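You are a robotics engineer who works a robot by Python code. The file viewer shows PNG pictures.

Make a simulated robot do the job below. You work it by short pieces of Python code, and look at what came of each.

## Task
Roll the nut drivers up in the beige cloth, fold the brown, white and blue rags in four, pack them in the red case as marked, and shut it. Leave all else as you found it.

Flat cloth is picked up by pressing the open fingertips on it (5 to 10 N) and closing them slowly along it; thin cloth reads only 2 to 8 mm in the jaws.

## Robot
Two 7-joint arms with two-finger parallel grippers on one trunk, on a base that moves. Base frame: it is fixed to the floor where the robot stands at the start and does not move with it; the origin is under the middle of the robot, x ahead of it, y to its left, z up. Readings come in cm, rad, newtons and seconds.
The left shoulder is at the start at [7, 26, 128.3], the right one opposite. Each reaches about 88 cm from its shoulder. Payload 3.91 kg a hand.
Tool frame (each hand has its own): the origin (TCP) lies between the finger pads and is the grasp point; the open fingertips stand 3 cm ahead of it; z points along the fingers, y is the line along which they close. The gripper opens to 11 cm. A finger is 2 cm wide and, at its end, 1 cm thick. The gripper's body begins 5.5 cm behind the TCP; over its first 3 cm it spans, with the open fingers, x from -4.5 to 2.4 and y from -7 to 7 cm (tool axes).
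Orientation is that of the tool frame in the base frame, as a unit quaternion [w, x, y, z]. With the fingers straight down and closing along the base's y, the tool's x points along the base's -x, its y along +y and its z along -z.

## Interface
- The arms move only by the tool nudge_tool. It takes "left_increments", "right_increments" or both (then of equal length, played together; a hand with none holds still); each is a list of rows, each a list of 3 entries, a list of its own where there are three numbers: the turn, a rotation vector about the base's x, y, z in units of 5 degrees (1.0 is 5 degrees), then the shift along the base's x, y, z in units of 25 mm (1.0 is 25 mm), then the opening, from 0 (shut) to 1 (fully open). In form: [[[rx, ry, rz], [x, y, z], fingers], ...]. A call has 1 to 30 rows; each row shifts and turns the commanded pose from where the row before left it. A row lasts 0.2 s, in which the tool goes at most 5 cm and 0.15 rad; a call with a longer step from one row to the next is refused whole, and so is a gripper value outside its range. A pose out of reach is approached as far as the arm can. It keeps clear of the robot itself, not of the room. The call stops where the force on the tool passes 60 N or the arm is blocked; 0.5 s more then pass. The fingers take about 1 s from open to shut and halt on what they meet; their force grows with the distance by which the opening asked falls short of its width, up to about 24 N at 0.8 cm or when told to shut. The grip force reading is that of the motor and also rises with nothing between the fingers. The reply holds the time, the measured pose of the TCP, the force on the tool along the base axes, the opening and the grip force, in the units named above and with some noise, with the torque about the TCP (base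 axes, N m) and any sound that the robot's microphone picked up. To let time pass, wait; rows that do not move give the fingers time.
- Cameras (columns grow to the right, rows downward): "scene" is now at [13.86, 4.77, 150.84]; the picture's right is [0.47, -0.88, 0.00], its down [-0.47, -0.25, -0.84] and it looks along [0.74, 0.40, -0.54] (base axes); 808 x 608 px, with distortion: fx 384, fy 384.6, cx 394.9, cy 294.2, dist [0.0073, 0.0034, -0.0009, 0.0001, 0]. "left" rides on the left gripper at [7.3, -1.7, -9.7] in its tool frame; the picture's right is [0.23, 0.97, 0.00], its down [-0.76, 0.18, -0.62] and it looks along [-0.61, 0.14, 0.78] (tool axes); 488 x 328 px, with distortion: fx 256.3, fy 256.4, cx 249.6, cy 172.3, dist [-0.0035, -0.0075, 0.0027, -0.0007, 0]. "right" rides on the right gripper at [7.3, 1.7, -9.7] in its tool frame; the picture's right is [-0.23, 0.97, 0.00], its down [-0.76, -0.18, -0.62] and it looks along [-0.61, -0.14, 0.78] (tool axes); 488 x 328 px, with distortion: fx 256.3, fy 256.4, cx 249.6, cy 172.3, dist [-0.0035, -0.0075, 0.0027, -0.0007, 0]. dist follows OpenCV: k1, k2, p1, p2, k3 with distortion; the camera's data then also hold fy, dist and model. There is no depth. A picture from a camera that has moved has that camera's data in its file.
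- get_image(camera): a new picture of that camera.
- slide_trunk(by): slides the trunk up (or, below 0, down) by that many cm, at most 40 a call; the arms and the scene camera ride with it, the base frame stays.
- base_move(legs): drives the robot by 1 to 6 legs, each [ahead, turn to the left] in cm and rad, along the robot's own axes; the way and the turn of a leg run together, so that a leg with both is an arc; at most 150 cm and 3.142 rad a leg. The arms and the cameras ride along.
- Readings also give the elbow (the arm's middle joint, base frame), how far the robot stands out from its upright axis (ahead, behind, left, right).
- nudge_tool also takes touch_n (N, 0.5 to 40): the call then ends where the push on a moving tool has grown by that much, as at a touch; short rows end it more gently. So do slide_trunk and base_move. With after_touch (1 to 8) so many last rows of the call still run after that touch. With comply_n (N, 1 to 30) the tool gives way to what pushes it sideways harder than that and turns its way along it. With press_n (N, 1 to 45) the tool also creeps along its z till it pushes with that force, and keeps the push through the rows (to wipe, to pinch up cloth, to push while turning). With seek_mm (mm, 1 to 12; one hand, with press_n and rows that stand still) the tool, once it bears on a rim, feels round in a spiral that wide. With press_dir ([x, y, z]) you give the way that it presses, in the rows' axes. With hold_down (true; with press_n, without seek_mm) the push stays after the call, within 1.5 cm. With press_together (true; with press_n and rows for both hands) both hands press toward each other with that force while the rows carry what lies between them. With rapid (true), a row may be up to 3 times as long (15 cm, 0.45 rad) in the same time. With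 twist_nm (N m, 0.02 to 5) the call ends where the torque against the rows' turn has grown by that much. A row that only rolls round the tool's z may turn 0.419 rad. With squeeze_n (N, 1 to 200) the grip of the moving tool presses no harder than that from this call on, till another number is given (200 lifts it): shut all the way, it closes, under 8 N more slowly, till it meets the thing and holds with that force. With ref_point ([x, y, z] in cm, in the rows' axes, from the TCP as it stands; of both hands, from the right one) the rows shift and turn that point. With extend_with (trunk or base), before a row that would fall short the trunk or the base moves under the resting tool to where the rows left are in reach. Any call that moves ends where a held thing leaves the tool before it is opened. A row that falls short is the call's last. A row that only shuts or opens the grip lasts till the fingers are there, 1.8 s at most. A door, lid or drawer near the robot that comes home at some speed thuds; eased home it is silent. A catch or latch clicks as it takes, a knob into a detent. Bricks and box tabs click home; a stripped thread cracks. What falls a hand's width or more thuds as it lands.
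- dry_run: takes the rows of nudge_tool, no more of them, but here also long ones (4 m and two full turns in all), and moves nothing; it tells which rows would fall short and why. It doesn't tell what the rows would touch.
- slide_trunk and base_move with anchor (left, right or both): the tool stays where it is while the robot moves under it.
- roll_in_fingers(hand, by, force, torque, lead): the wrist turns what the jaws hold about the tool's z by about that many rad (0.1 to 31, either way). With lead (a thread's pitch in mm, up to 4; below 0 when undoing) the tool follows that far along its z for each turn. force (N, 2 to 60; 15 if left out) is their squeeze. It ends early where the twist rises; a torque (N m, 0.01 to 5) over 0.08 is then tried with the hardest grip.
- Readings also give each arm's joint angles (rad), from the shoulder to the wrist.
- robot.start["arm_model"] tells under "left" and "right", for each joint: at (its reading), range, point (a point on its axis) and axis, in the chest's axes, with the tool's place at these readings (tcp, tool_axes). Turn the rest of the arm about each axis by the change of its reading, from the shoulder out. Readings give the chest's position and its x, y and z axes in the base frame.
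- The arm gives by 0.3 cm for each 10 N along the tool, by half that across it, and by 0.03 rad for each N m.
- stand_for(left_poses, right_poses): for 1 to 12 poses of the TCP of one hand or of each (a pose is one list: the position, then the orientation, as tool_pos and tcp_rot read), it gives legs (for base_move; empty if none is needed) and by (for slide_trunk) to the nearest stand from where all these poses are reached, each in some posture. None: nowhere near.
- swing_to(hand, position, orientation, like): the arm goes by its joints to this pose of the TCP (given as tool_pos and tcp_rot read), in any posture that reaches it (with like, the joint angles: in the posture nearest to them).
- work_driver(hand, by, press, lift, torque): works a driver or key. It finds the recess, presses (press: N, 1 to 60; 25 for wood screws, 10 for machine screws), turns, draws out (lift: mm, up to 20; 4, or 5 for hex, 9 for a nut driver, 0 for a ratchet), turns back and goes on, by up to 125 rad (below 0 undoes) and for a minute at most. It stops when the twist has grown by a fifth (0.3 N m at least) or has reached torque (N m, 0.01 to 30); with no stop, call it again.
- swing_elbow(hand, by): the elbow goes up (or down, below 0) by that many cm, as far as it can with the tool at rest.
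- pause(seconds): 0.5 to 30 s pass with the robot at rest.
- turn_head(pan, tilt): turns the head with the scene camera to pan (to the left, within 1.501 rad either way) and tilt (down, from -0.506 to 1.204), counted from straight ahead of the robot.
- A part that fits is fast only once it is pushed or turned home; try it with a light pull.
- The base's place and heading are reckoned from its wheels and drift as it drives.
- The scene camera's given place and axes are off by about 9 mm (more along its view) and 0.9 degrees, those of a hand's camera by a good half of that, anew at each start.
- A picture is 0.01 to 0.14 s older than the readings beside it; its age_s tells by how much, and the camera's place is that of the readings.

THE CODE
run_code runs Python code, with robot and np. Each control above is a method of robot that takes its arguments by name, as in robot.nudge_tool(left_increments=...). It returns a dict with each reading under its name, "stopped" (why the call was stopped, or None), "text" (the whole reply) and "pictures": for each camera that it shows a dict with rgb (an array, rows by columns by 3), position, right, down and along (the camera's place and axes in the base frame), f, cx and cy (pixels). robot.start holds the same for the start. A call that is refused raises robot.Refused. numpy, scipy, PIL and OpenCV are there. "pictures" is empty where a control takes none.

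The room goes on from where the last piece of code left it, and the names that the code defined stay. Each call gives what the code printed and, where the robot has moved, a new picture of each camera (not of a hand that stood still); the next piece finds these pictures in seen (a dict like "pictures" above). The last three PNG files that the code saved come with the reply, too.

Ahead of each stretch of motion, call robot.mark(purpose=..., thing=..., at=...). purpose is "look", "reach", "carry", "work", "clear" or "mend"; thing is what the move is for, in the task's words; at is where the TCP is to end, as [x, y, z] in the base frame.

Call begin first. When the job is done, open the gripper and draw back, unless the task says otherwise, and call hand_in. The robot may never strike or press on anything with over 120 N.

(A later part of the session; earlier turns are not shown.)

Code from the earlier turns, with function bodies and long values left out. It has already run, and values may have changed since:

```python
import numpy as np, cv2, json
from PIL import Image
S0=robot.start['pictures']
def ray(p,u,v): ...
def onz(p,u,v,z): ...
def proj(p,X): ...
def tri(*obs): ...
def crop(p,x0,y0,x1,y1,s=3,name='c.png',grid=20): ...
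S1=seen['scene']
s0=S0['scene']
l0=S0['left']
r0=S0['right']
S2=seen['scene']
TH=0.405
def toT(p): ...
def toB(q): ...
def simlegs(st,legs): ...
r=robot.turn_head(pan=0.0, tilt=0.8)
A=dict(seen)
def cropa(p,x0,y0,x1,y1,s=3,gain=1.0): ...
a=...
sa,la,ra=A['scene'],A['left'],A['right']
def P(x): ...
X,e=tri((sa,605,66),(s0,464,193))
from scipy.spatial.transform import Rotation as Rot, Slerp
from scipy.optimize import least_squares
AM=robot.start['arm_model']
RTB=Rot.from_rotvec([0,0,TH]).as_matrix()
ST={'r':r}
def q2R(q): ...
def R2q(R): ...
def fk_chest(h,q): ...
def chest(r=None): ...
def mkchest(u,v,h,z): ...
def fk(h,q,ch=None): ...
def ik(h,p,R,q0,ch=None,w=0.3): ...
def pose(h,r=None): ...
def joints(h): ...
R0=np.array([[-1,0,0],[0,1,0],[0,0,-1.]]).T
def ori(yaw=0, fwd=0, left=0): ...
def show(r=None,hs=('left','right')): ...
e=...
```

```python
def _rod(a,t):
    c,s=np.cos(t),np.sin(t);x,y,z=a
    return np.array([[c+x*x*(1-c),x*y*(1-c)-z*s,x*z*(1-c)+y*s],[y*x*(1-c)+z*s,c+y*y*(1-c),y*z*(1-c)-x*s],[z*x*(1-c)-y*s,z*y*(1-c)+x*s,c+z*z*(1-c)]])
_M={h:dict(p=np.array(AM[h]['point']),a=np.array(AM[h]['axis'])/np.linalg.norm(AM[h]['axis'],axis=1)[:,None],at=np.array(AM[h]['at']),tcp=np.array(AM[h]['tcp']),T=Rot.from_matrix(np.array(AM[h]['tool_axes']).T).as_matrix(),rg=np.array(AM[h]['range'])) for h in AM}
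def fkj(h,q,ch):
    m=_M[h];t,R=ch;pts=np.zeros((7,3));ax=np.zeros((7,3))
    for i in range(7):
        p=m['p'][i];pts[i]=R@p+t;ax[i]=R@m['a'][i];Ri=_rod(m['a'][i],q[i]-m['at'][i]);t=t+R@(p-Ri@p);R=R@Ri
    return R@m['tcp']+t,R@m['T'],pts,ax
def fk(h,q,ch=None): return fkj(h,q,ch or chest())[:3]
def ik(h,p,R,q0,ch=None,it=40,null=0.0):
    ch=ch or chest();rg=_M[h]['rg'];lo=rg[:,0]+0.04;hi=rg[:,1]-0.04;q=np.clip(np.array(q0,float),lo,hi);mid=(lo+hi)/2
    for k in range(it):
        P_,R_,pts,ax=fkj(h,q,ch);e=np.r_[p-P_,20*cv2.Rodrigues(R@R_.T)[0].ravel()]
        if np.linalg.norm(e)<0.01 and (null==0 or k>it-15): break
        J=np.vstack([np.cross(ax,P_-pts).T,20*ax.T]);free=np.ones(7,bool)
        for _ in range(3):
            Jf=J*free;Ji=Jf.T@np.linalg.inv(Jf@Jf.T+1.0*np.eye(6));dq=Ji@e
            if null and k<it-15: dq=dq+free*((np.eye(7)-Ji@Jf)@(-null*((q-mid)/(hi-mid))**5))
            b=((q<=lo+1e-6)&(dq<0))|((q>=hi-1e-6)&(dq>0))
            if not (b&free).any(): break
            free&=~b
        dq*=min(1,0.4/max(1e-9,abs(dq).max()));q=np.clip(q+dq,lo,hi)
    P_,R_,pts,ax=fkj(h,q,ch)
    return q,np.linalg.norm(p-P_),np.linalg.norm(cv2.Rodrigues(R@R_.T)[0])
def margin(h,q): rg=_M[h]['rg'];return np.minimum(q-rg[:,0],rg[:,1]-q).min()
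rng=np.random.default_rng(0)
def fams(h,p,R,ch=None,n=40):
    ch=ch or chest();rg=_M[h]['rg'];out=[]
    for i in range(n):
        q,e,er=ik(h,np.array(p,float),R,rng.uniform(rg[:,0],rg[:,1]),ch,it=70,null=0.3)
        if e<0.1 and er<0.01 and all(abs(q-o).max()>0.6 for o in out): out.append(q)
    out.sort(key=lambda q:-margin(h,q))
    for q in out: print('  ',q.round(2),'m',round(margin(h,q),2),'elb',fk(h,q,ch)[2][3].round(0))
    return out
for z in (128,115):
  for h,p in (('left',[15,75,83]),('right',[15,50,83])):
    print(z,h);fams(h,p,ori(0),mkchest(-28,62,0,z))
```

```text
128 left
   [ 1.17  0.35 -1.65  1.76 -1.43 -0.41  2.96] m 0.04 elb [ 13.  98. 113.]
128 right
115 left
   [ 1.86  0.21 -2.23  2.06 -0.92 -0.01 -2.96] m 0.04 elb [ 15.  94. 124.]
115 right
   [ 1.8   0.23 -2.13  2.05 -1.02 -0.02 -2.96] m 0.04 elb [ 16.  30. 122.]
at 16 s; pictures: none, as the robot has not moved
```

```python
for z in (128,118,110):
  for h,p in (('left',[15,75,83]),('right',[15,50,83]),('right',[4,50,83])):
    print(z,h,p);fams(h,p,ori(180),mkchest(-28,62,0,z),n=30)
print('high')
for h,p in (('left',[15,85,115]),('right',[15,55,115])):
    print(h,p);fams(h,p,ori(180),mkchest(-28,62,0,122),n=40)
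```

```text
128 left [15, 75, 83]
   [ 1.36  0.3  -1.97  1.8  -1.16 -0.29 -0.09] m 0.31 elb [ 15.  96. 119.]
128 right [15, 50, 83]
   [ 1.37  0.27 -1.97  1.78 -1.16 -0.29 -0.08] m 0.31 elb [ 15.  29. 119.]
128 right [4, 50, 83]
   [ 1.34  0.2  -2.09  2.12 -1.19 -0.48  0.31] m 0.28 elb [ 15.  31. 118.]
118 left [15, 75, 83]
   [ 1.64  0.29 -2.02  2.01 -1.15 -0.11  0.1 ] m 0.31 elb [ 16.  96. 119.]
118 right [15, 50, 83]
   [ 1.64  0.26 -2.02  1.99 -1.15 -0.1   0.12] m 0.31 elb [ 16.  29. 119.]
118 right [4, 50, 83]
   [ 1.65  0.15 -2.08  2.36 -1.15 -0.29  0.56] m 0.16 elb [ 17.  33. 119.]
110 left [15, 75, 83]
   [ 1.86  0.3  -2.    2.11 -1.14  0.07  0.19] m 0.32 elb [ 15.  97. 119.]
110 right [15, 50, 83]
   [ 1.85  0.27 -2.    2.09 -1.14  0.07  0.21] m 0.33 elb [ 15.  28. 119.]
110 right [4, 50, 83]
   [ 1.89  0.16 -2.    2.47 -1.09 -0.08  0.65] m 0.04 elb [ 15.  33. 121.]
high
left [15, 85, 115]
   [ 2.38  0.58 -2.    2.15 -1.24  0.58 -0.05] m 0.22 elb [  3. 106. 145.]
   [-0.9   2.53  1.35  2.14 -1.43  0.55 -0.07] m 0.04 elb [  5. 107. 142.]
right [15, 55, 115]
   [ 2.31  0.19 -1.88  1.97 -1.12  0.61  0.23] m 0.34 elb [  7.  32. 147.]
at 16 s; pictures: none, as the robot has not moved
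```

```python
from scipy.interpolate import PchipInterpolator, CubicHermiteSpline
LOG=[]   # (tag, camera, picture, readings)
def keep(tag,pics=None):
    for c,p in (pics or seen).items(): LOG.append((tag,c,p,ST['r']))
def snap(c,tag=None):
    rr=robot.get_image(camera=c);p=rr['pictures'][c]
    if tag: LOG.append((tag,c,p,ST['r']))
    return p
GC={'left':1.0,'right':1.0}
def W(p=None,R=None,g=None,n=None,v=None): return dict(p=None if p is None else np.array(p,float),R=R,g=g,n=n,v=v)
def _mono(t,Y,ease=True):
    Y=np.array(Y,float);d=PchipInterpolator(t,Y,axis=0).derivative()(t)
    if ease: d[0]*=0.4;d[-1]*=0.2
    return CubicHermiteSpline(t,Y,d,axis=0)
def plan(L=None,R=None,v=18.,w=0.55,start=None):
    # waypoints in the table frame; g = opening in cm; v in cm/s; w in rad/s
    hs={h:x for h,x in (('left',L),('right',R)) if x};K=max(len(x) for x in hs.values());tr={}
    for h,x in hs.items():
        p,Rm=(start or {}).get(h) or pose(h);Ps=[p];Rs=[Rm];Gs=[GC[h]]
        for k in range(K):
            a=x[k] if k<len(x) and x[k] else W()
            Ps.append(Ps[-1] if a['p'] is None else a['p']);Rs.append(Rs[-1] if a['R'] is None else a['R']);Gs.append(Gs[-1] if a['g'] is None else a['g']/11.)
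        tr[h]=(np.array(Ps),Rs,np.array(Gs))
    ns=[]
    for k in range(K):
        n=1
        for h,x in hs.items():
            a=x[k] if k<len(x) and x[k] else W();Ps,Rs,Gs=tr[h]
            n=max(n,a['n'] or 1,np.ceil(np.linalg.norm(Ps[k+1]-Ps[k])/((a['v'] or v)*0.2)-1e-6),np.ceil(Rot.from_matrix(Rs[k+1]@Rs[k].T).magnitude()/(w*0.2)-1e-6))
        ns.append(int(n))
    for it in range(60):
        t=np.r_[0,np.cumsum(ns)];tt=np.arange(t[-1]+1);out={};bad=set()
        for h,(Ps,Rs,Gs) in tr.items():
            Pp=_mono(t,Ps)(tt);Rr=Slerp(t,Rot.from_matrix(np.array(Rs)))(tt);G=np.interp(tt,t,Gs)
            dP=np.diff(Pp,axis=0);dR=(Rr[1:]*Rr[:-1].inv()).as_rotvec()
            for i in np.where((np.linalg.norm(dP,axis=1)>4.9)|(np.linalg.norm(dR,axis=1)>0.148))[0]: bad.add(int(np.searchsorted(t,i,side='right')-1))
            out[h]=dict(P=Pp,R=Rr,G=G,rows=[[(RTB@dR[i]/np.radians(5)).tolist(),(RTB@dP[i]/2.5).tolist(),float(np.clip(G[i+1],0,1))] for i in range(len(dP))])
        if not bad: break
        for k in bad: ns[k]+=1
    return out
def check(pl,ch=None,every=3,q0=None):
    for h,o in pl.items():
        q=joints(h) if q0 is None else q0[h];worst=(0,0);mm=9;el=[]
        for i in range(len(o['P'])):
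            q,e,er=ik(h,o['P'][i],o['R'][i].as_matrix(),q,ch,it=25,null=0.05);worst=max(worst,(round(e+20*er,2),i));mm=min(mm,margin(h,q));el.append(fk(h,q,ch)[2][3])
        el=np.array(el);print(h,'rows',len(o['rows']),'worst',worst,'min margin',round(mm,2),'q end',q.round(2),'elbow',el.min(0).round(0),el.max(0).round(0))
def dry(pl):
    n=len(next(iter(pl.values()))['rows']);k=int(np.ceil(n/30));kw={}
    for h,o in pl.items():
        idx=list(range(0,n,k))+[n];Pp=o['P'][idx];Rr=o['R'][idx];dP=np.diff(Pp,axis=0);dR=(Rr[1:]*Rr[:-1].inv()).as_rotvec()
        kw[h+'_increments']=[[(RTB@dR[i]/np.radians(5)).tolist(),(RTB@dP[i]/2.5).tolist(),float(o['G'][idx[i+1]])] for i in range(len(dP))]
    t=robot.dry_run(**kw)['text'];print('DRY(x%d):'%k,[l for l in t.split('\n') if not l.startswith(('time','left_','right_','trunk travel','robot x','stands','chest','head'))])
def run(pl,quiet=False,**kw):
    n=len(next(iter(pl.values()))['rows']);k=int(np.ceil(n/30));m=int(np.ceil(n/k))
    for i in range(0,n,m):
        rr=robot.nudge_tool(**{h+'_increments':o['rows'][i:i+m] for h,o in pl.items()},**kw);ST['r']=rr
        for h,o in pl.items(): GC[h]=o['rows'][i:i+m][-1][2]
        if rr['stopped']: break
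    if not quiet: show(hs=tuple(pl))
    return rr
def go(L=None,R=None,v=18.,w=0.55,quiet=False,**kw): return run(plan(L,R,v,w),quiet,**kw)
def mark(purpose,thing,at): robot.mark(purpose=purpose,thing=thing,at=[round(float(x),1) for x in toB(at)])
LOG+= [('start',c,p,robot.start) for c,p in S0.items()]+[('A',c,p,ST['r']) for c,p in A.items()]
x,y,hh=r['robot x, y, heading']
legs=[[0,-1.08],[9.5,0],[12,1.10]]
st=(x,y,hh)
for a,t in legs:
    for s in range(4):
        x0,y0,h0=st;aa,tt=a/4,t/4
        st=(x0+aa*np.cos(h0+tt/2),y0+aa*np.sin(h0+tt/2),h0+tt)
        c,s_=np.cos(st[2]),np.sin(st[2])
        print(toT(st[:2]).round(1),round(st[2]-TH,2),'L',toT([st[0]+41*c-48.3*s_,st[1]+41*s_+48.3*c]).round(0),'R',toT([st[0]+45.6*c-1.8*s_,st[1]+45.6*s_+1.8*c]).round(0))
```

```text
[-36.4  72.3] -0.29 L [ 17. 107.] R [ 8. 61.]
[-36.4  72.3] -0.56 L [24. 91.] R [ 3. 50.]
[-36.4  72.3] -0.83 L [27. 75.] R [-4. 40.]
[-36.4  72.3] -1.1 L [25. 58.] R [-14.  32.]
[-35.3  70.2] -1.1 L [26. 56.] R [-13.  30.]
[-34.2  68.1] -1.1 L [27. 53.] R [-12.  28.]
[-33.2  66. ] -1.1 L [28. 51.] R [-11.  26.]
[-32.1  63.8] -1.1 L [30. 49.] R [-10.  24.]
[-30.4  61.4] -0.83 L [33. 64.] R [ 2. 29.]
[-28.1  59.5] -0.55 L [32. 79.] R [12. 37.]
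[-25.3  58.3] -0.28 L [27. 94.] R [19. 48.]
[-22.3  57.9] -0.0 L [ 19. 106.] R [23. 60.]
at 16 s; pictures: none, as the robot has not moved
```

```python
mark("reach","the nut drivers",[23,60,119.6])
ST['r']=robot.base_move(legs=[[0,-1.08],[9.5,0],[11.5,1.10]])
show()
```

```text
t 22.6 stopped None base [-22.3  58.8] 0.016 chest z 128.28
left [ 17.61 107.65 121.35] z [ 0.  0. -1.] y [-0.02  1.    0.  ] F [-0.2  0.3  0. ] open 11.0 gf 0.1 q [-0.28  2.29  0.28  1.97 -1.19  0.6   2.3 ] elb [ -6. 113. 152.]
right [ 23.22  61.29 119.58] z [ 0.  0. -1.] y [-0.02  1.    0.  ] F [0.2 0.1 0.2] open 11.0 gf 0.0 q [ 2.49 -0.16 -2.28  1.75 -0.55  0.76 -2.73] elb [  9.  42. 156.]
at 23 s; pictures: scene, right, left
```

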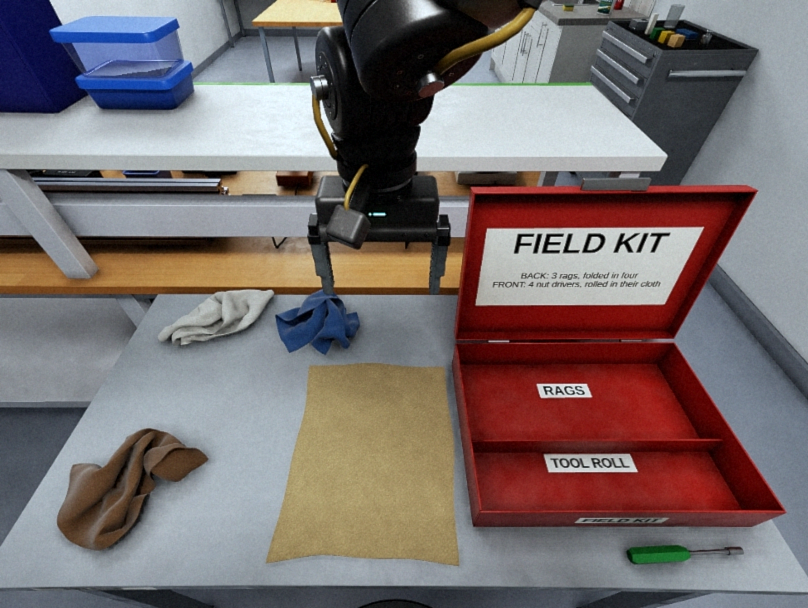

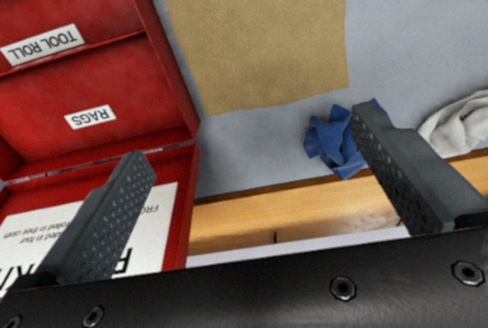

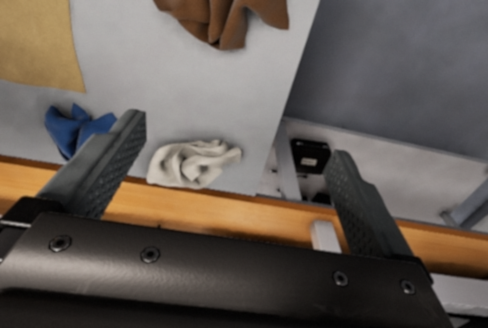

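```python
B=dict(seen);keep('B')
sb=B['scene']
for n,(u,v) in dict(F1=(5,586),F2=(800,592),BL=(157,295),B2=(456,297),cFL=(266,562),cFR=(459,565),cBL=(309,366),cBR=(445,368),caseFLb=(474,526),caseFRb=(754,525),g0=(627,555),g1=(743,551)).items():
    print(n,P(onz(sb,u,v,79.8)))
tp=np.array([40,88,108.]);tR=ori(270,10,-15)
o=fams('left',tp,tR,n=30)
q0=joints('left')
for s in np.linspace(0,1,11):
    p,R,pts=fk('left',q0+(o[0]-q0)*s);print(p.round(0),R[:,2].round(1),pts[3].round(0),pts[5].round(0))
```

```text
F1 [ -0.5 114.5  79.8]
F2 [ 0.9  2.  79.8]
BL [ 56.9 119.2  79.8]
B2 [57.6 44.9 79.8]
cFL [ 2.6 78.2 79.8]
cFR [ 2.7 49.6 79.8]
cBL [36.9 77.8 79.8]
cBR [36.9 49.1 79.8]
caseFLb [ 7.8 46.7 79.8]
caseFRb [ 9.   3.  79.8]
g0 [ 4.5 24.3 79.8]
g1 [ 5.5  6.9 79.8]
   [ 1.82  0.67 -1.87  1.45 -1.14  0.28  0.82] m 0.33 elb [ 14. 106. 135.]
   [ 2.   -0.21  2.29  1.43  1.2   0.24  1.98] m 0.19 elb [ 19.  80. 142.]
[ 18. 108. 121.] [-0.  0. -1.] [ -6. 113. 152.] [ 18. 108. 140.]
[ 15. 113. 120.] [ 0.1 -0.1 -1. ] [-12. 117. 148.] [ 13. 115. 139.]
[ 14. 116. 116.] [ 0.2 -0.2 -1. ] [-16. 120. 143.] [ 10. 120. 134.]
[ 14. 116. 111.] [ 0.2 -0.3 -0.9] [-17. 122. 137.] [ 10. 123. 129.]
[ 16. 114. 107.] [ 0.3 -0.4 -0.9] [-15. 123. 131.] [ 11. 123. 123.]
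[ 20. 110. 103.] [ 0.3 -0.5 -0.8] [-11. 122. 126.] [ 15. 120. 118.]
[ 24. 104. 101.] [ 0.2 -0.6 -0.8] [ -6. 121. 123.] [ 20. 116. 115.]
[ 29.  99. 100.] [ 0.2 -0.6 -0.8] [  1. 118. 123.] [ 26. 110. 115.]
[ 33.  93. 101.] [ 0.1 -0.5 -0.8] [  7. 115. 125.] [ 30. 104. 117.]
[ 36.  90. 104.] [ 0.1 -0.4 -0.9] [ 11. 111. 129.] [ 34.  98. 121.]
[ 40.  88. 108.] [ 0.2 -0.3 -1. ] [ 14. 106. 135.] [ 37.  93. 126.]
at 23 s; pictures: none, as the robot has not moved
```

```python
mark("look","the nut drivers behind the case's lid",tp)
ST['r']=robot.swing_to(hand='left',position=toB(tp).tolist(),orientation=R2q(RTB@tR),like=o[0].tolist())
show()
p=snap('left','L1');crop(p,0,0,488,328,2,'c1.png')
```

```text
t 27.2 stopped None base [-22.3  58.8] 0.016 chest z 128.26
left [ 39.97  88.01 107.99] z [ 0.17 -0.26 -0.95] y [0.98 0.03 0.17] F [0.1 0.2 0.3] open 11.0 gf 0.0 q [ 1.82  0.67 -1.85  1.45 -1.14  0.27  0.83] elb [ 14. 107. 135.]
right [ 23.19  61.4  119.56] z [-0. -0. -1.] y [-0.02  1.   -0.  ] F [-0.   0.4 -0.1] open 11.0 gf 0.2 q [ 2.49 -0.16 -2.28  1.75 -0.55  0.76 -2.73] elb [  9.  42. 156.]
at 27 s; pictures: scene, left, c1.png
```

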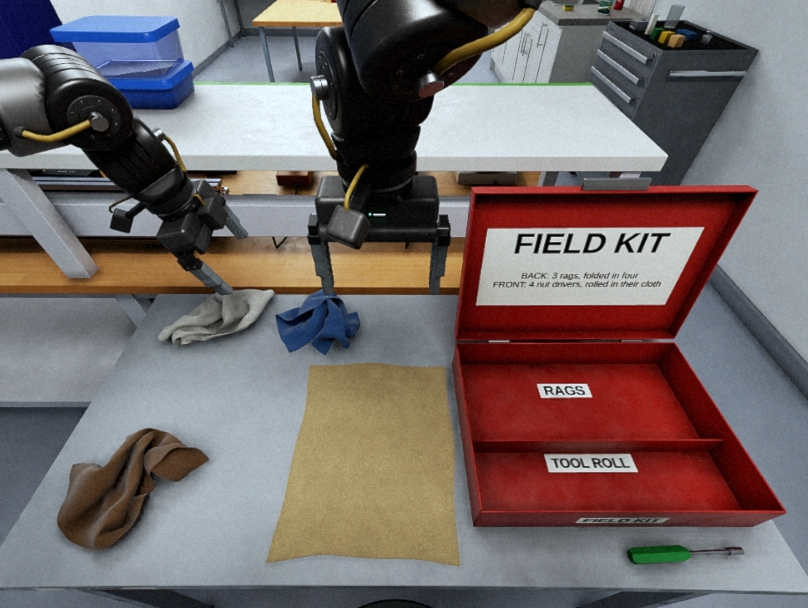

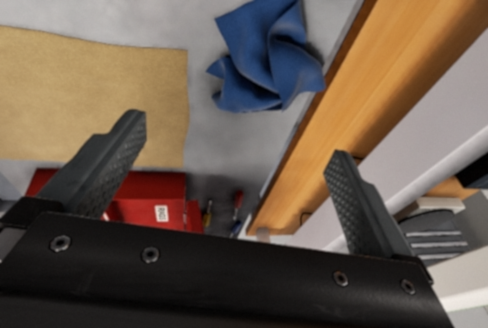

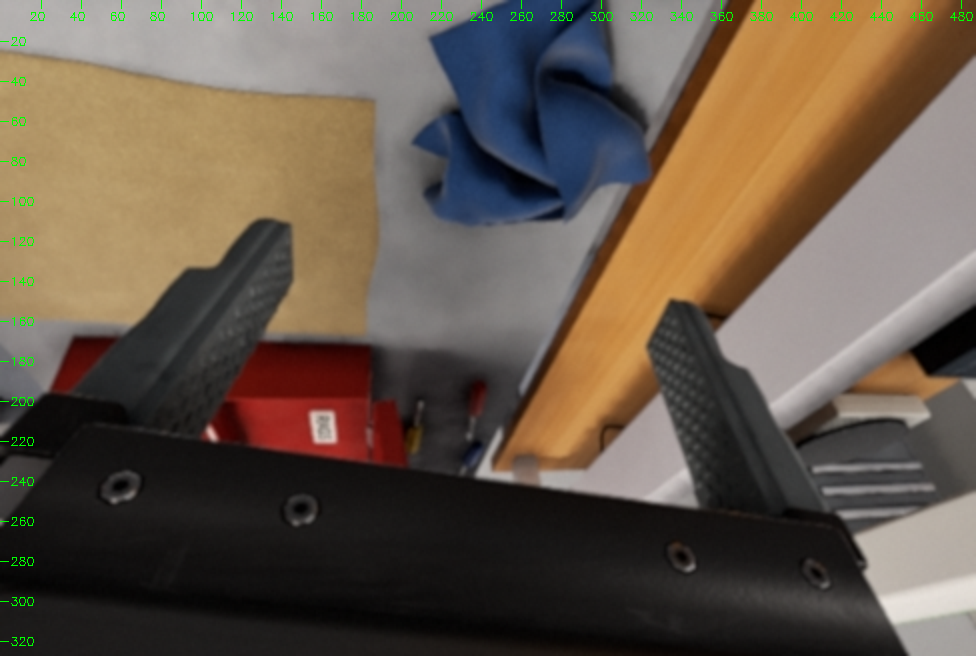

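```python
L1=p
ims=[snap('left')['rgb'].astype(float) for i in range(6)]
pm=dict(L1);pm['rgb']=np.clip(np.mean(ims,0)*1.6,0,255).astype(np.uint8)
crop(pm,170,160,280,250,9,'c1.png',10)
for n,(u,v) in dict(y_tip=(210,199),y_h0=(207,213),y_h1=(205,226),r_h0=(239,190),r_h1=(237,207),r_tip=(234,219),b0=(238,221),b1=(233,230),b2=(230,237),caseBLtop=(184,198),tabback=(258,197)).items():
    print(n,P(onz(L1,u,v,81)))
print(P(onz(L1,185,173,79.8)),P(onz(L1,186,49,79.8)),P(onz(L1,182,166,79.8)),P(onz(L1,258,197,79.8)))
```

```text
y_tip [45.2 36.6 81. ]
y_h0 [45.4 28.1 81. ]
y_h1 [45.9 18.7 81. ]
r_h0 [52.1 41.8 81. ]
r_h1 [53.6 32.2 81. ]
r_tip [54.4 24.1 81. ]
b0 [56.  22.6 81. ]
b1 [55.9 15.2 81. ]
b2 [56.1  8.6 81. ]
caseBLtop [38.4 36.8 81. ]
tabback [58.3 38.4 81. ]
[38.2 46.6 79.8] [36.8 77.2 79.8] [37.4 49.3 79.8] [59.1 36.3 79.8]
at 27 s; pictures: c1.png
```

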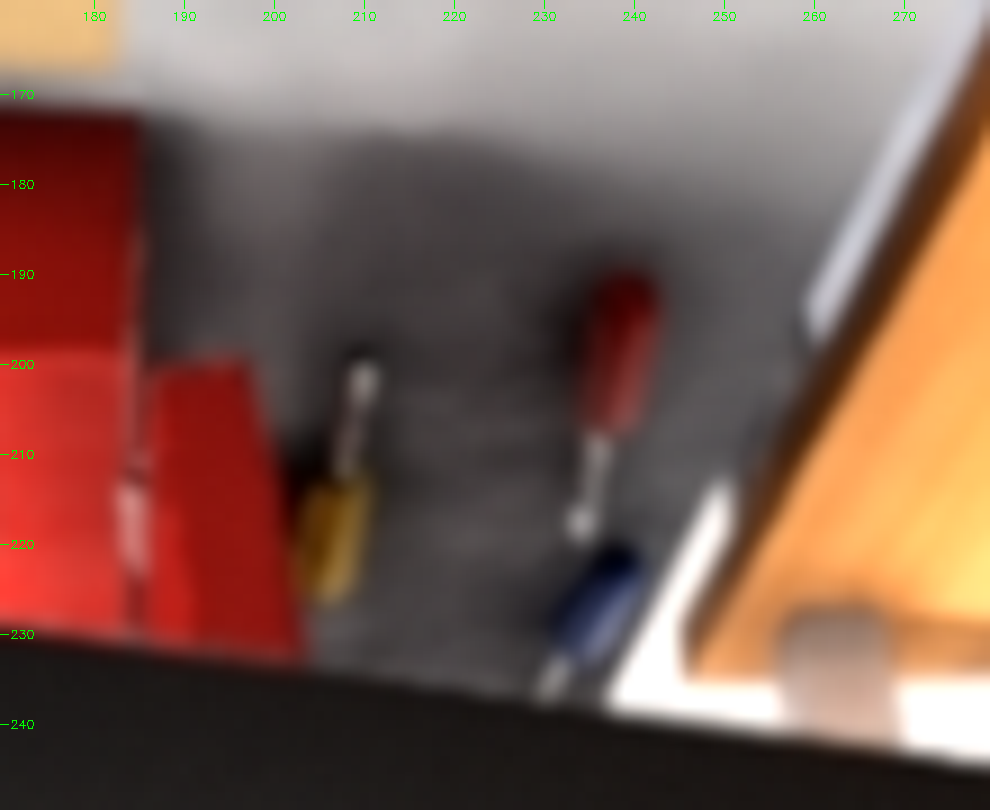

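```python
keep('L1b',{'scene':seen['scene']})
def avg(c,n=5,tag=None):
    ps=[snap(c) for i in range(n)];p=dict(ps[-1]);p['rgb']=np.mean([x['rgb'] for x in ps],0).round().astype(np.uint8)
    if tag: LOG.append((tag,c,p,ST['r']))
    return p
def toolpts(h,pts,r=None):
    r=r or ST['r'];return np.array(r[h+'_tool_pos'])+np.array(pts,float)@q2R(r[h+'_tcp_rot']).T
def draw(p,X,box,s,name=None,gain=1.0,grid=20):
    x0,y0,x1,y1=box;a=cropa(p,x0,y0,x1,y1,s,gain).copy()
    for u,v in (proj(p,X) if len(X) else []): cv2.circle(a,(int((u-x0+.5)*s),int((v-y0+.5)*s)),3,(255,0,255),1)
    for x in range((x0//grid+1)*grid,x1,grid):
        X_=int((x-x0+.5)*s);cv2.line(a,(X_,0),(X_,8),(0,255,0),1);cv2.putText(a,str(x),(X_-12,20),0,0.4,(0,255,0),1)
    for y in range((y0//grid+1)*grid,y1,grid):
        Y=int((y-y0+.5)*s);cv2.line(a,(0,Y),(8,Y),(0,255,0),1);cv2.putText(a,str(y),(10,Y+4),0,0.4,(0,255,0),1)
    if name: Image.fromarray(a).save(name)
    return a
tips=[[x,y,z] for x in (-1,1) for y in (-6.5,-5.5,5.5,6.5) for z in (3,)]+[[x,y,0] for x in (-1,1) for y in (-5.5,5.5)]
pl_,pr_,ps_=avg('left',tag='cal'),avg('right',tag='cal'),avg('scene',tag='cal')
a=np.vstack([draw(pl_,toolpts('left',tips),(60,80,440,240),3,gain=1.4),draw(pr_,toolpts('right',tips),(60,80,440,240),3,gain=1.4)]);Image.fromarray(a).save('c1.png')
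draw(ps_,np.vstack([toolpts('left',tips),toolpts('right',tips)]),(160,180,470,320),4,'c2.png',1.4)
draw(ps_,[],(540,160,700,220),7,'c3.png',1.2,10);
```

```text
at 27 s; pictures: c1.png, c2.png, c3.png
```

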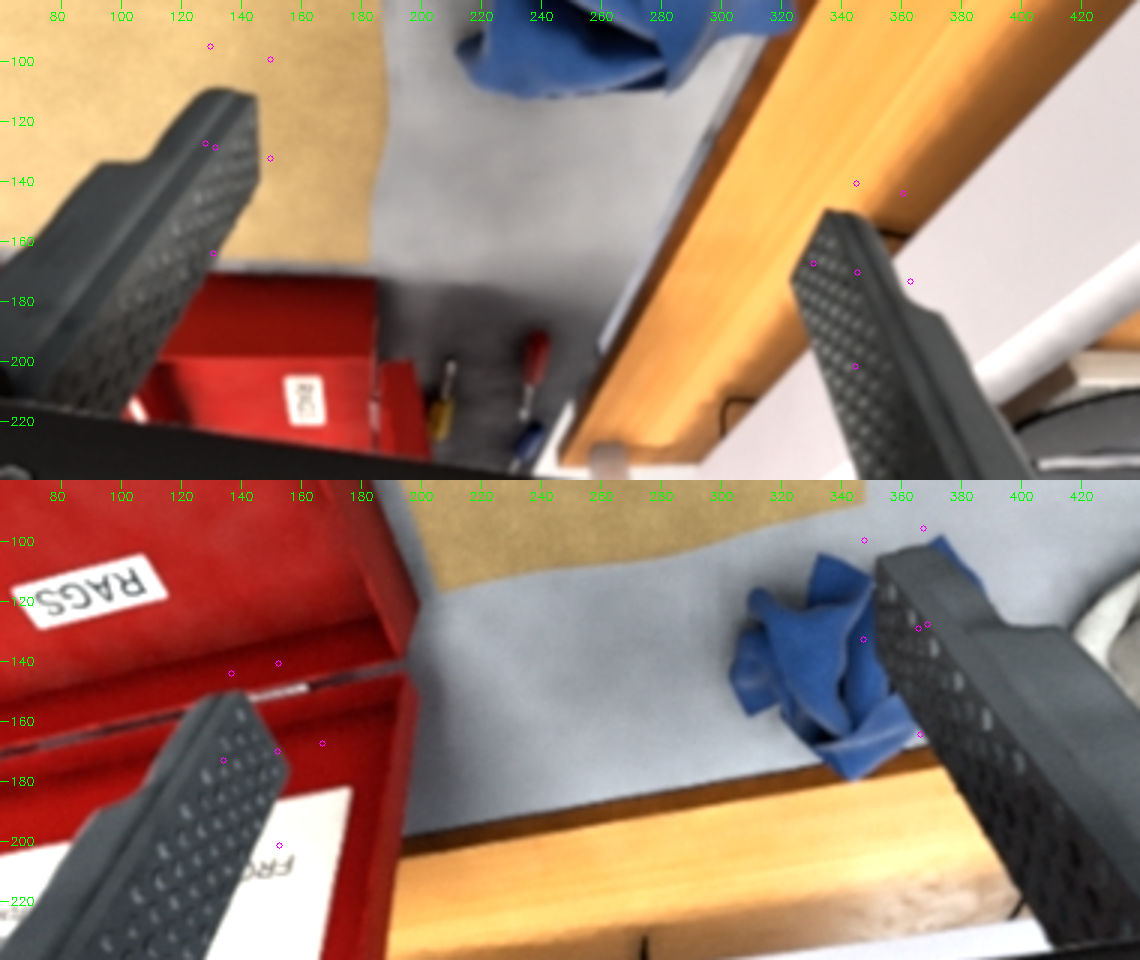

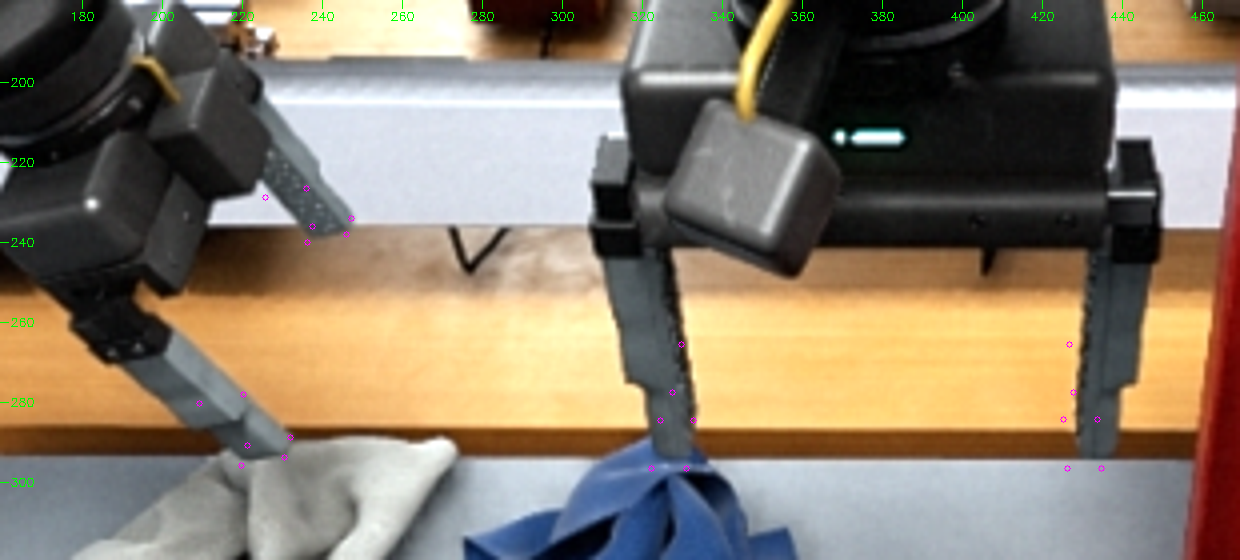

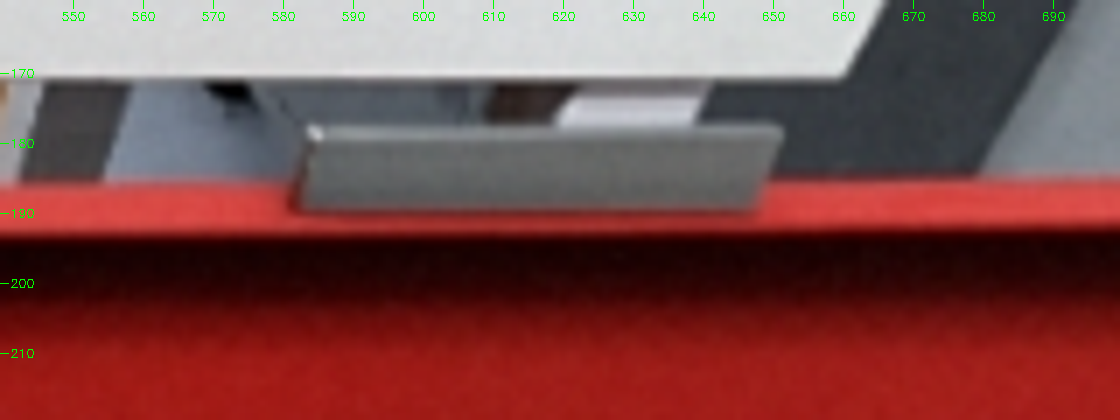

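```python
pl=plan(R=[W([12,32,106],ori(-65,5),7),W([3.2,17.5,93],ori(-88,10),4.6)],v=22)
check(pl);dry(pl)
pl2=plan(R=[W([3.2,17.5,93],ori(-88,10),4.6),W([4.5,17.5,83],ori(-88,10)),W([4.5,19,95],ori(-88,10)),W([15,66,90],ori(-90)),W([15,66,83])]);check(pl2)
```

```text
right rows 17 worst (np.float64(6.11), 13) min margin 0.04 q end [ 1.92  1.49 -2.53  2.47 -1.   -0.51 -2.36] elbow [ -9.  -5. 128.] [ 15.  41. 156.]
DRY(x1): ['right hand would fall short: row 10, 11, 12, 13, 14, 15, 16, 17 (row 10: joint 3, 4 at its end (1 is at the shoulder); short by 3.0 cm and 0.087 rad; the last pose is in reach with the trunk moved by 5.0 cm; with extend_with the robot looks for a place from which the rows are in reach)']
right rows 40 worst (np.float64(8.68), 11) min margin 0.04 q end [ 1.37 -0.25 -2.04  1.52 -1.14 -0.18 -1.34] elbow [ -9.  -5. 120.] [ 22.  46. 158.]
at 27 s; pictures: scene
```

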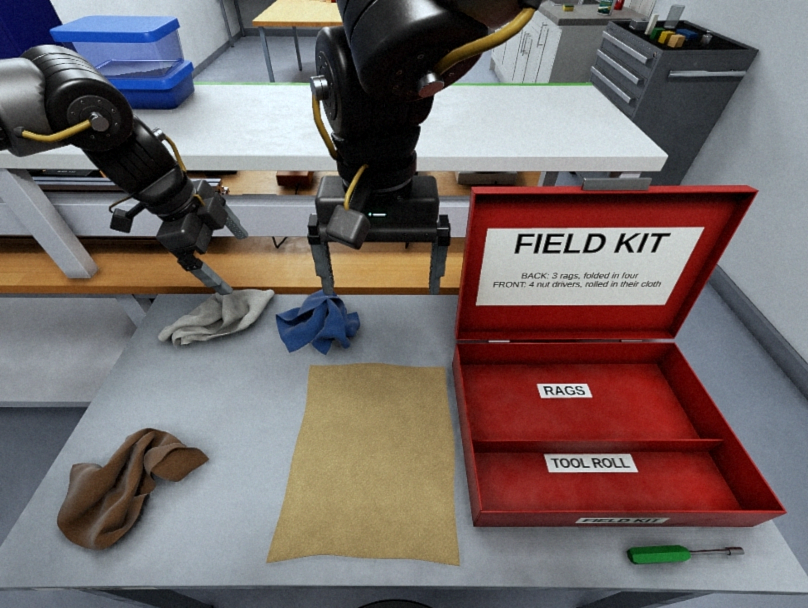

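```python
for q4 in (0.04,0.5,1.0,2.3,2.47):
    q=joints('right').copy();q[3]=q4;pts=fk('right',q)[2];print(q4,np.linalg.norm(pts[5]-pts[1]).round(1),end='; ')
print()
HG=np.array([38.3,87.7])
def lidpose(phi,mis,side,v,rad=31.0,off=1.3,yaw=-90):
    # phi lid angle (deg); fingertips' centre at radius rad from the hinge, off above the rim plane
    a=np.radians(phi);e=np.array([-np.cos(a),0,np.sin(a)]);nrm=np.array([np.sin(a),0,np.cos(a)])
    tip=np.array([HG[0],v,HG[1]])+rad*e+off*nrm
    R=Rot.from_rotvec([0,-np.radians(90-phi+mis),0]).as_matrix()@Rot.from_rotvec([np.radians(side),0,0]).as_matrix()@ori(yaw)
    return tip-3*R[:,2],R
c0,C0=chest()
for z in (128,136,142):
  for side in (-40,-20,0,20,40):
    for yaw in (-90,-270):
      ch=(c0+[0,0,z-c0[2]],C0);q=np.array([2.4,0.3,-2,1,-1,0.7,-1.3 if yaw==-90 else 1.6]);res=[]
      for phi in np.linspace(102,0,18):
        p,R=lidpose(phi,np.interp(phi,[0,102],[-25,25]),side,25.5-np.sign(side)*2,yaw=yaw)
        q,e,er=ik('right',p,R,q,ch,it=50,null=0.2);res.append((e+20*er,margin('right',q)))
      res=np.array(res);print(z,side,yaw,'err',res[:,0].max().round(1),res[:,0].argmax(),'m',res[:,1].min().round(2),res[:,1].argmin(),q.round(1))
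```

```text
0.04 67.9; 0.5 67.3; 1.0 62.6; 2.3 34.3; 2.47 29.4; 
128 -40 -90 err 17.7 17 m 0.04 11 [ 1.6 -0.4 -2.5  2.5 -1.4 -0.1  0.4]
128 -40 -270 err 22.5 17 m 0.04 11 [ 1.7 -0.4 -2.5  2.5 -1.4 -0.1  3. ]
128 -20 -90 err 22.4 17 m 0.04 12 [ 1.6 -0.4 -2.5  2.5 -1.4 -0.2  0.2]
128 -20 -270 err 23.1 17 m 0.04 7 [ 1.6 -0.1 -2.5  2.5 -1.4 -0.5  3. ]
128 0 -90 err 17.7 17 m 0.04 7 [ 2.6  2.5 -2.5  2.5 -1.3 -0.6 -3. ]
128 0 -270 err 15.7 12 m 0.04 7 [-1.   0.2  0.2  2.4 -0.1 -0.3 -1.3]
128 20 -90 err 15.3 17 m 0.04 8 [ 2.6  2.5 -2.5  2.5 -1.4 -0.4 -3. ]
128 20 -270 err 6.7 12 m 0.04 8 [-0.4  1.3 -1.3  2.3  1.  -0.  -0.9]
128 40 -90 err 17.4 17 m 0.04 11 [ 2.6  2.5 -2.4  2.5 -1.4 -0.1 -3. ]
128 40 -270 err 0.0 0 m 0.07 12 [-0.2  1.5 -1.3  2.1  0.8  0.3 -0.6]
136 -40 -90 err 24.3 17 m 0.04 11 [ 1.5 -0.4 -2.5  2.5 -1.4 -0.3  0.5]
136 -40 -270 err 24.3 17 m 0.04 0 [ 1.5  0.  -2.5  2.5 -1.4 -0.6  3. ]
136 -20 -90 err 26.6 17 m 0.04 14 [ 1.5 -0.4 -2.5  2.5 -1.4 -0.3  0.2]
136 -20 -270 err 24.0 17 m 0.04 7 [ 1.5  0.1 -2.5  2.5 -1.4 -0.8  3. ]
136 0 -90 err 15.9 17 m 0.04 7 [-0.4  0.4  0.2  2.5 -1.4 -1.3 -3. ]
136 0 -270 err 11.0 11 m 0.04 7 [-0.9  0.3  0.   2.2  0.1 -0.2 -1.3]
136 20 -90 err 20.2 17 m 0.04 8 [ 2.6  2.5 -2.5  2.5 -1.4 -0.5 -3. ]
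136 20 -270 err 3.0 11 m 0.04 8 [-0.4  1.2 -1.2  2.   0.9  0.  -0.8]
136 40 -90 err 23.6 17 m 0.04 10 [ 2.7  2.5 -2.5  2.5 -1.4 -0.4 -3. ]
136 40 -270 err 0.0 0 m 0.19 11 [-0.2  1.3 -1.3  1.8  0.7  0.4 -0.5]
142 -40 -90 err 28.0 17 m 0.04 12 [ 1.4 -0.4 -2.5  2.  -1.4  0.1 -0. ]
142 -40 -270 err 20.3 17 m 0.04 0 [ 1.1  0.1 -2.5  1.9 -1.4 -0.8  3. ]
142 -20 -90 err 12.2 11 m 0.04 7 [ 0.9  0.5 -2.5  2.  -0.4 -2.  -1.7]
142 -20 -270 err 12.2 11 m 0.04 7 [ 0.9  0.5 -2.5  2.  -0.4 -2.   1.4]
142 0 -90 err 16.2 16 m 0.04 7 [ 0.9  0.5 -2.5  2.  -1.1 -2.  -1.2]
142 0 -270 err 6.2 10 m 0.04 7 [-0.6  0.7 -0.7  1.9  0.8 -0.1 -1.1]
142 20 -90 err 14.9 15 m 0.04 10 [ 0.5  0.9 -2.5  1.3  1.4  0.  -3. ]
142 20 -270 err 0.0 0 m 0.05 10 [-0.4  1.  -1.1  1.8  0.9  0.1 -0.7]
142 40 -90 err 24.7 16 m 0.04 9 [ 0.5  0.9 -2.5  1.2  1.4  0.3 -3. ]
142 40 -270 err 0.0 0 m 0.29 10 [-0.2  1.1 -1.2  1.6  0.7  0.5 -0.5]
at 27 s; pictures: none, as the robot has not moved
```

```python
for z in (128,134,140):
  for side in (35,45,55):
   for m0,m1 in ((25,-20),(20,0),(25,-35)):
      ch=(c0+[0,0,z-c0[2]],C0);q=np.array([2.4,0.3,-2,1,-1,0.7,1.6]);res=[];Q=[];E=[]
      for phi in np.linspace(102,0,18):
        p,R=lidpose(phi,np.interp(phi,[0,102],[m1,m0]),side,25,yaw=-270)
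        q,e,er=ik('right',p,R,q,ch,it=50,null=0.2);res.append((e+20*er,margin('right',q)));Q.append(q);E.append(fk('right',q,ch)[2][3])
      res=np.array(res);Q=np.array(Q);print(z,side,m0,m1,'err',res[:,0].max().round(1),res[:,0].argmax(),'m',res[:,1].min().round(2),res[:,1].argmin(),'maxstep',abs(np.diff(Q,axis=0)).max().round(2),Q[0].round(1),q.round(1),E[0].round(0),E[9].round(0),E[-1].round(0))
```

```text
128 35 25 -20 err 2.1 11 m 0.04 10 maxstep 1.13 [ 2.   0.7 -2.   0.9 -1.1  0.9  0.4] [-0.3  1.4 -1.3  2.1  0.9  0.3 -0.7] [ 15.  12. 140.] [-18.  -5. 131.] [-16.  -4. 118.]
128 35 20 0 err 2.0 11 m 0.04 9 maxstep 1.42 [ 2.   0.6 -2.2  0.8 -1.1  1.1  0.5] [-0.4  1.2 -1.1  1.9  1.   0.6 -0.8] [ 16.  15. 141.] [-17.  -4. 139.] [-20.  -1. 112.]
128 35 25 -35 err 1.9 12 m 0.04 10 maxstep 1.09 [ 2.   0.7 -2.   0.9 -1.1  0.9  0.4] [-0.1  1.5 -1.4  2.2  0.7  0.1 -0.5] [ 15.  12. 140.] [-15.  -5. 130.] [-14.  -5. 123.]
128 45 25 -20 err 0.0 0 m 0.1 11 maxstep 0.28 [ 1.9  0.7 -2.1  0.9 -1.   1.1  0.4] [-0.2  1.4 -1.3  2.   0.8  0.4 -0.6] [ 15.  11. 138.] [-18.  -5. 131.] [-15.  -4. 119.]
128 45 20 0 err 0.0 0 m 0.1 11 maxstep 0.31 [ 2.   0.6 -2.2  0.8 -0.9  1.3  0.5] [-0.3  1.2 -1.1  1.8  0.9  0.7 -0.8] [ 16.  13. 139.] [-19.  -5. 132.] [-18.  -2. 113.]
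128 45 25 -35 err 0.0 0 m 0.1 12 maxstep 0.26 [ 1.9  0.7 -2.1  0.9 -1.   1.1  0.4] [-0.1  1.5 -1.3  2.1  0.6  0.3 -0.4] [ 15.  11. 138.] [-16.  -5. 130.] [-14.  -5. 123.]
128 55 25 -20 err 0.0 0 m 0.22 11 maxstep 0.25 [ 1.9  0.7 -2.1  0.8 -0.8  1.3  0.5] [-0.1  1.4 -1.3  1.9  0.6  0.6 -0.6] [ 15.  11. 136.] [-17.  -5. 131.] [-14.  -4. 119.]
128 55 20 0 err 0.0 0 m 0.23 11 maxstep 0.26 [ 1.9  0.7 -2.2  0.8 -0.7  1.4  0.6] [-0.2  1.3 -1.2  1.8  0.8  0.8 -0.7] [ 16.  12. 136.] [-17.  -5. 132.] [-16.  -3. 115.]
128 55 25 -35 err 0.0 0 m 0.23 12 maxstep 0.23 [ 1.9  0.7 -2.1  0.8 -0.8  1.3  0.5] [-0.1  1.5 -1.2  2.   0.4  0.5 -0.4] [ 15.  11. 136.] [-16.  -5. 130.] [-14.  -5. 122.]
134 35 25 -20 err 0.0 0 m 0.06 11 maxstep 0.28 [ 1.9  0.7 -1.9  1.  -1.1  0.8  0.4] [-0.3  1.2 -1.2  1.9  0.8  0.3 -0.7] [ 15.  10. 142.] [-16.  -5. 137.] [-17.  -2. 119.]
134 35 20 0 err 0.0 0 m 0.06 10 maxstep 0.34 [ 1.9  0.6 -2.1  0.9 -1.1  1.   0.4] [-0.4  1.  -1.   1.7  0.9  0.7 -0.8] [ 17.  13. 143.] [-17.  -5. 138.] [-22.   2. 113.]
134 35 25 -35 err 0.0 0 m 0.06 11 maxstep 0.26 [ 1.9  0.7 -1.9  1.  -1.1  0.8  0.4] [-0.2  1.4 -1.3  2.1  0.6  0.1 -0.5] [ 15.  10. 142.] [-15.  -5. 136.] [-15.  -4. 123.]
134 45 25 -20 err 0.0 0 m 0.19 11 maxstep 0.28 [ 1.8  0.7 -1.9  0.9 -1.   1.   0.4] [-0.2  1.3 -1.2  1.8  0.7  0.5 -0.6] [ 15.  10. 140.] [-16.  -5. 137.] [-16.  -2. 120.]
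134 45 20 0 err 0.0 0 m 0.19 10 maxstep 0.32 [ 1.8  0.6 -2.1  0.8 -1.   1.1  0.4] [-0.3  1.1 -1.   1.6  0.8  0.8 -0.7] [ 17.  13. 141.] [-16.  -5. 138.] [-20.   1. 114.]
134 45 25 -35 err 0.0 0 m 0.19 11 maxstep 0.27 [ 1.8  0.7 -1.9  0.9 -1.   1.   0.4] [-0.1  1.4 -1.3  1.9  0.5  0.4 -0.4] [ 15.  10. 140.] [-15.  -5. 136.] [-15.  -4. 124.]
134 55 25 -20 err 0.0 0 m 0.32 11 maxstep 0.26 [ 1.7  0.7 -2.   0.8 -0.8  1.2  0.4] [-0.1  1.3 -1.2  1.7  0.6  0.7 -0.6] [ 15.  10. 138.] [-14.  -5. 136.] [-15.  -2. 120.]
134 55 20 0 err 0.0 0 m 0.32 10 maxstep 0.28 [ 1.8  0.7 -2.1  0.7 -0.8  1.3  0.6] [-0.2  1.1 -1.1  1.5  0.7  0.9 -0.7] [ 16.  12. 138.] [-14.  -5. 136.] [-17.  -0. 115.]
134 55 25 -35 err 0.0 0 m 0.32 11 maxstep 0.25 [ 1.7  0.7 -2.   0.8 -0.8  1.2  0.4] [-0.1  1.4 -1.2  1.8  0.4  0.6 -0.4] [ 15.  10. 138.] [-14.  -5. 135.] [-14.  -4. 123.]
140 35 25 -20 err 0.0 0 m 0.16 10 maxstep 0.28 [ 1.7  0.7 -1.8  1.  -1.   0.7  0.4] [-0.3  1.1 -1.2  1.7  0.8  0.4 -0.6] [ 15.  10. 144.] [-14.  -5. 141.] [-19.   0. 120.]
140 35 20 0 err 0.0 0 m 0.17 9 maxstep 0.35 [ 1.8  0.7 -2.   0.9 -1.1  0.9  0.4] [-0.4  0.8 -0.9  1.4  0.8  0.8 -0.8] [ 17.  13. 145.] [-14.  -5. 141.] [-23.   6. 115.]
140 35 25 -35 err 0.0 0 m 0.17 10 maxstep 0.26 [ 1.7  0.7 -1.8  1.  -1.   0.7  0.4] [-0.2  1.2 -1.3  1.9  0.6  0.2 -0.5] [ 15.  10. 144.] [-13.  -5. 140.] [-16.  -2. 124.]
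140 45 25 -20 err 0.0 0 m 0.29 10 maxstep 0.29 [ 1.7  0.7 -1.9  0.9 -1.   0.9  0.3] [-0.2  1.1 -1.2  1.6  0.7  0.6 -0.6] [ 16.  10. 142.] [-13.  -5. 141.] [-17.   0. 121.]
140 45 20 0 err 0.0 0 m 0.29 9 maxstep 0.34 [ 1.7  0.7 -2.   0.8 -0.9  1.1  0.4] [-0.3  0.9 -1.   1.3  0.8  0.9 -0.7] [ 17.  13. 143.] [-13.  -5. 141.] [-21.   5. 115.]
140 45 25 -35 err 0.0 0 m 0.29 10 maxstep 0.27 [ 1.7  0.7 -1.9  0.9 -1.   0.9  0.3] [-0.1  1.2 -1.2  1.7  0.5  0.4 -0.4] [ 16.  10. 142.] [-13.  -5. 140.] [-15.  -2. 124.]
140 55 25 -20 err 0.0 0 m 0.42 10 maxstep 0.26 [ 1.6  0.7 -2.   0.8 -0.8  1.2  0.4] [-0.1  1.1 -1.2  1.5  0.5  0.8 -0.6] [ 16.  11. 140.] [-12.  -5. 139.] [-16.   0. 121.]
140 55 20 0 err 0.0 0 m 0.43 9 maxstep 0.3 [ 1.6  0.7 -2.1  0.7 -0.7  1.3  0.5] [-0.2  0.9 -1.   1.3  0.7  1.1 -0.7] [ 17.  12. 141.] [-12.  -5. 139.] [-18.   4. 116.]
140 55 25 -35 err 0.0 0 m 0.43 10 maxstep 0.25 [ 1.6  0.7 -2.   0.8 -0.8  1.2  0.4] [-0.1  1.2 -1.2  1.6  0.3  0.7 -0.4] [ 16.  11. 140.] [-12.  -5. 139.] [-15.  -1. 124.]
at 27 s; pictures: none, as the robot has not moved
```

```python
print('wall',P(onz(S2,720,300,0)),P(onz(sb,760,360,0)))
mark("reach","the green nut driver",[3.5,17.5,93])
ST['r']=robot.slide_trunk(by=10);show()
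pl=plan(R=[W([17,36,110],ori(-55,3),7),W([3.3,17.5,91.5],ori(-88,8),4.6)],v=22)
check(pl);dry(pl)
pl2=plan(R=[W([17,36,110],ori(-55,3),7),W([3.3,17.5,91.5],ori(-88,8),4.6),W([4.5,17.5,83],ori(-88,10)),W([4.5,19,95],ori(-88,10)),W([15,60,93],ori(-270)),W([15,60,83])]);check(pl2);dry(pl2)
```

```text
wall [  43.2 -117.2    0. ] [  96.5 -106.5    0. ]
t 29.0 stopped None base [-22.3  58.8] 0.016 chest z 138.25
left [ 40.06  88.07 117.83] z [ 0.17 -0.26 -0.95] y [0.98 0.03 0.17] F [ 0.1 -0.   0. ] open 11.0 gf 0.0 q [ 1.81  0.67 -1.84  1.45 -1.15  0.26  0.82] elb [ 14. 107. 145.]
right [ 23.32  61.38 129.48] z [-0. -0. -1.] y [-0.02  1.   -0.  ] F [0.1 0.1 0.2] open 11.0 gf 0.1 q [ 2.49 -0.16 -2.28  1.75 -0.55  0.76 -2.73] elb [  9.  42. 166.]
right rows 17 worst (np.float64(0.0), 17) min margin 0.08 q end [ 0.89  1.35 -1.85  2.26 -0.68 -0.75 -2.58] elbow [ -6.  -3. 131.] [ 18.  41. 166.]
DRY(x1): ['every row is in reach']
right rows 58 worst (np.float64(28.09), 58) min margin 0.04 q end [ 1.07 -0.36 -2.53  1.95 -1.43 -1.15 -2.96] elbow [ -6.  -3. 119.] [ 23.  49. 166.]
DRY(x2): ['right hand would fall short: row 22, 23, 24, 25, 26, 27, 28, 29 (row 22: joint 3, 7 at its end (1 is at the shoulder); short by 3.9 cm and 0.209 rad; another posture of the arm reaches the last pose; with extend_with the robot looks for a place from which the rows are in reach)']
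at 29 s; pictures: scene, right, left
```

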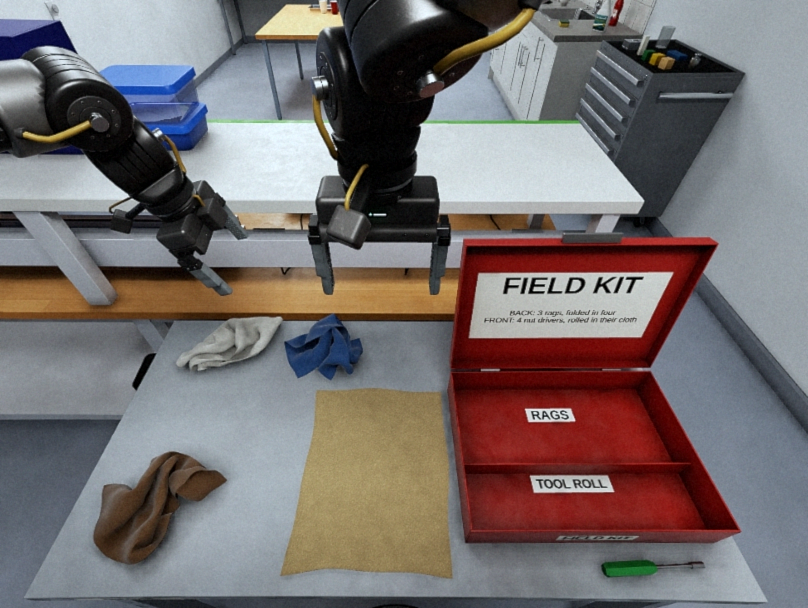

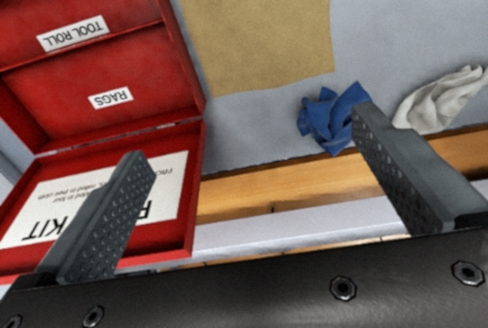

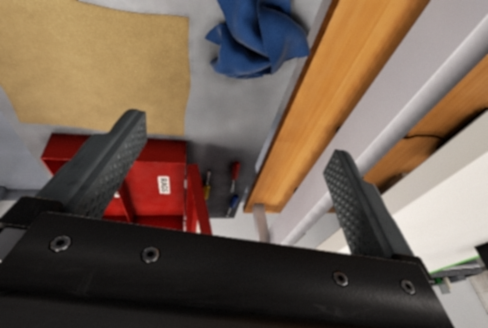

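```python
keep('C');C_=dict(seen)
run(pl)
h1=avg('right',tag='h1');avg('scene',tag='h1')
draw(h1,[],(0,0,488,328),2,'c1.png');
```

```text
t 33.0 stopped None base [-22.3  58.8] 0.016 chest z 138.41
right [ 3.18 17.44 91.64] z [ 0.14 -0.   -0.99] y [0.99 0.04 0.14] F [0.2 0.  0.3] open 4.64 gf 0.1 q [ 1.13  1.32 -2.14  2.26 -0.61 -0.75 -2.57] elb [ -4.  -3. 132.]
["right joints allow a turn about the tool's z of: [5.585, -0.349]"]
at 33 s; pictures: scene, right, c1.png
```

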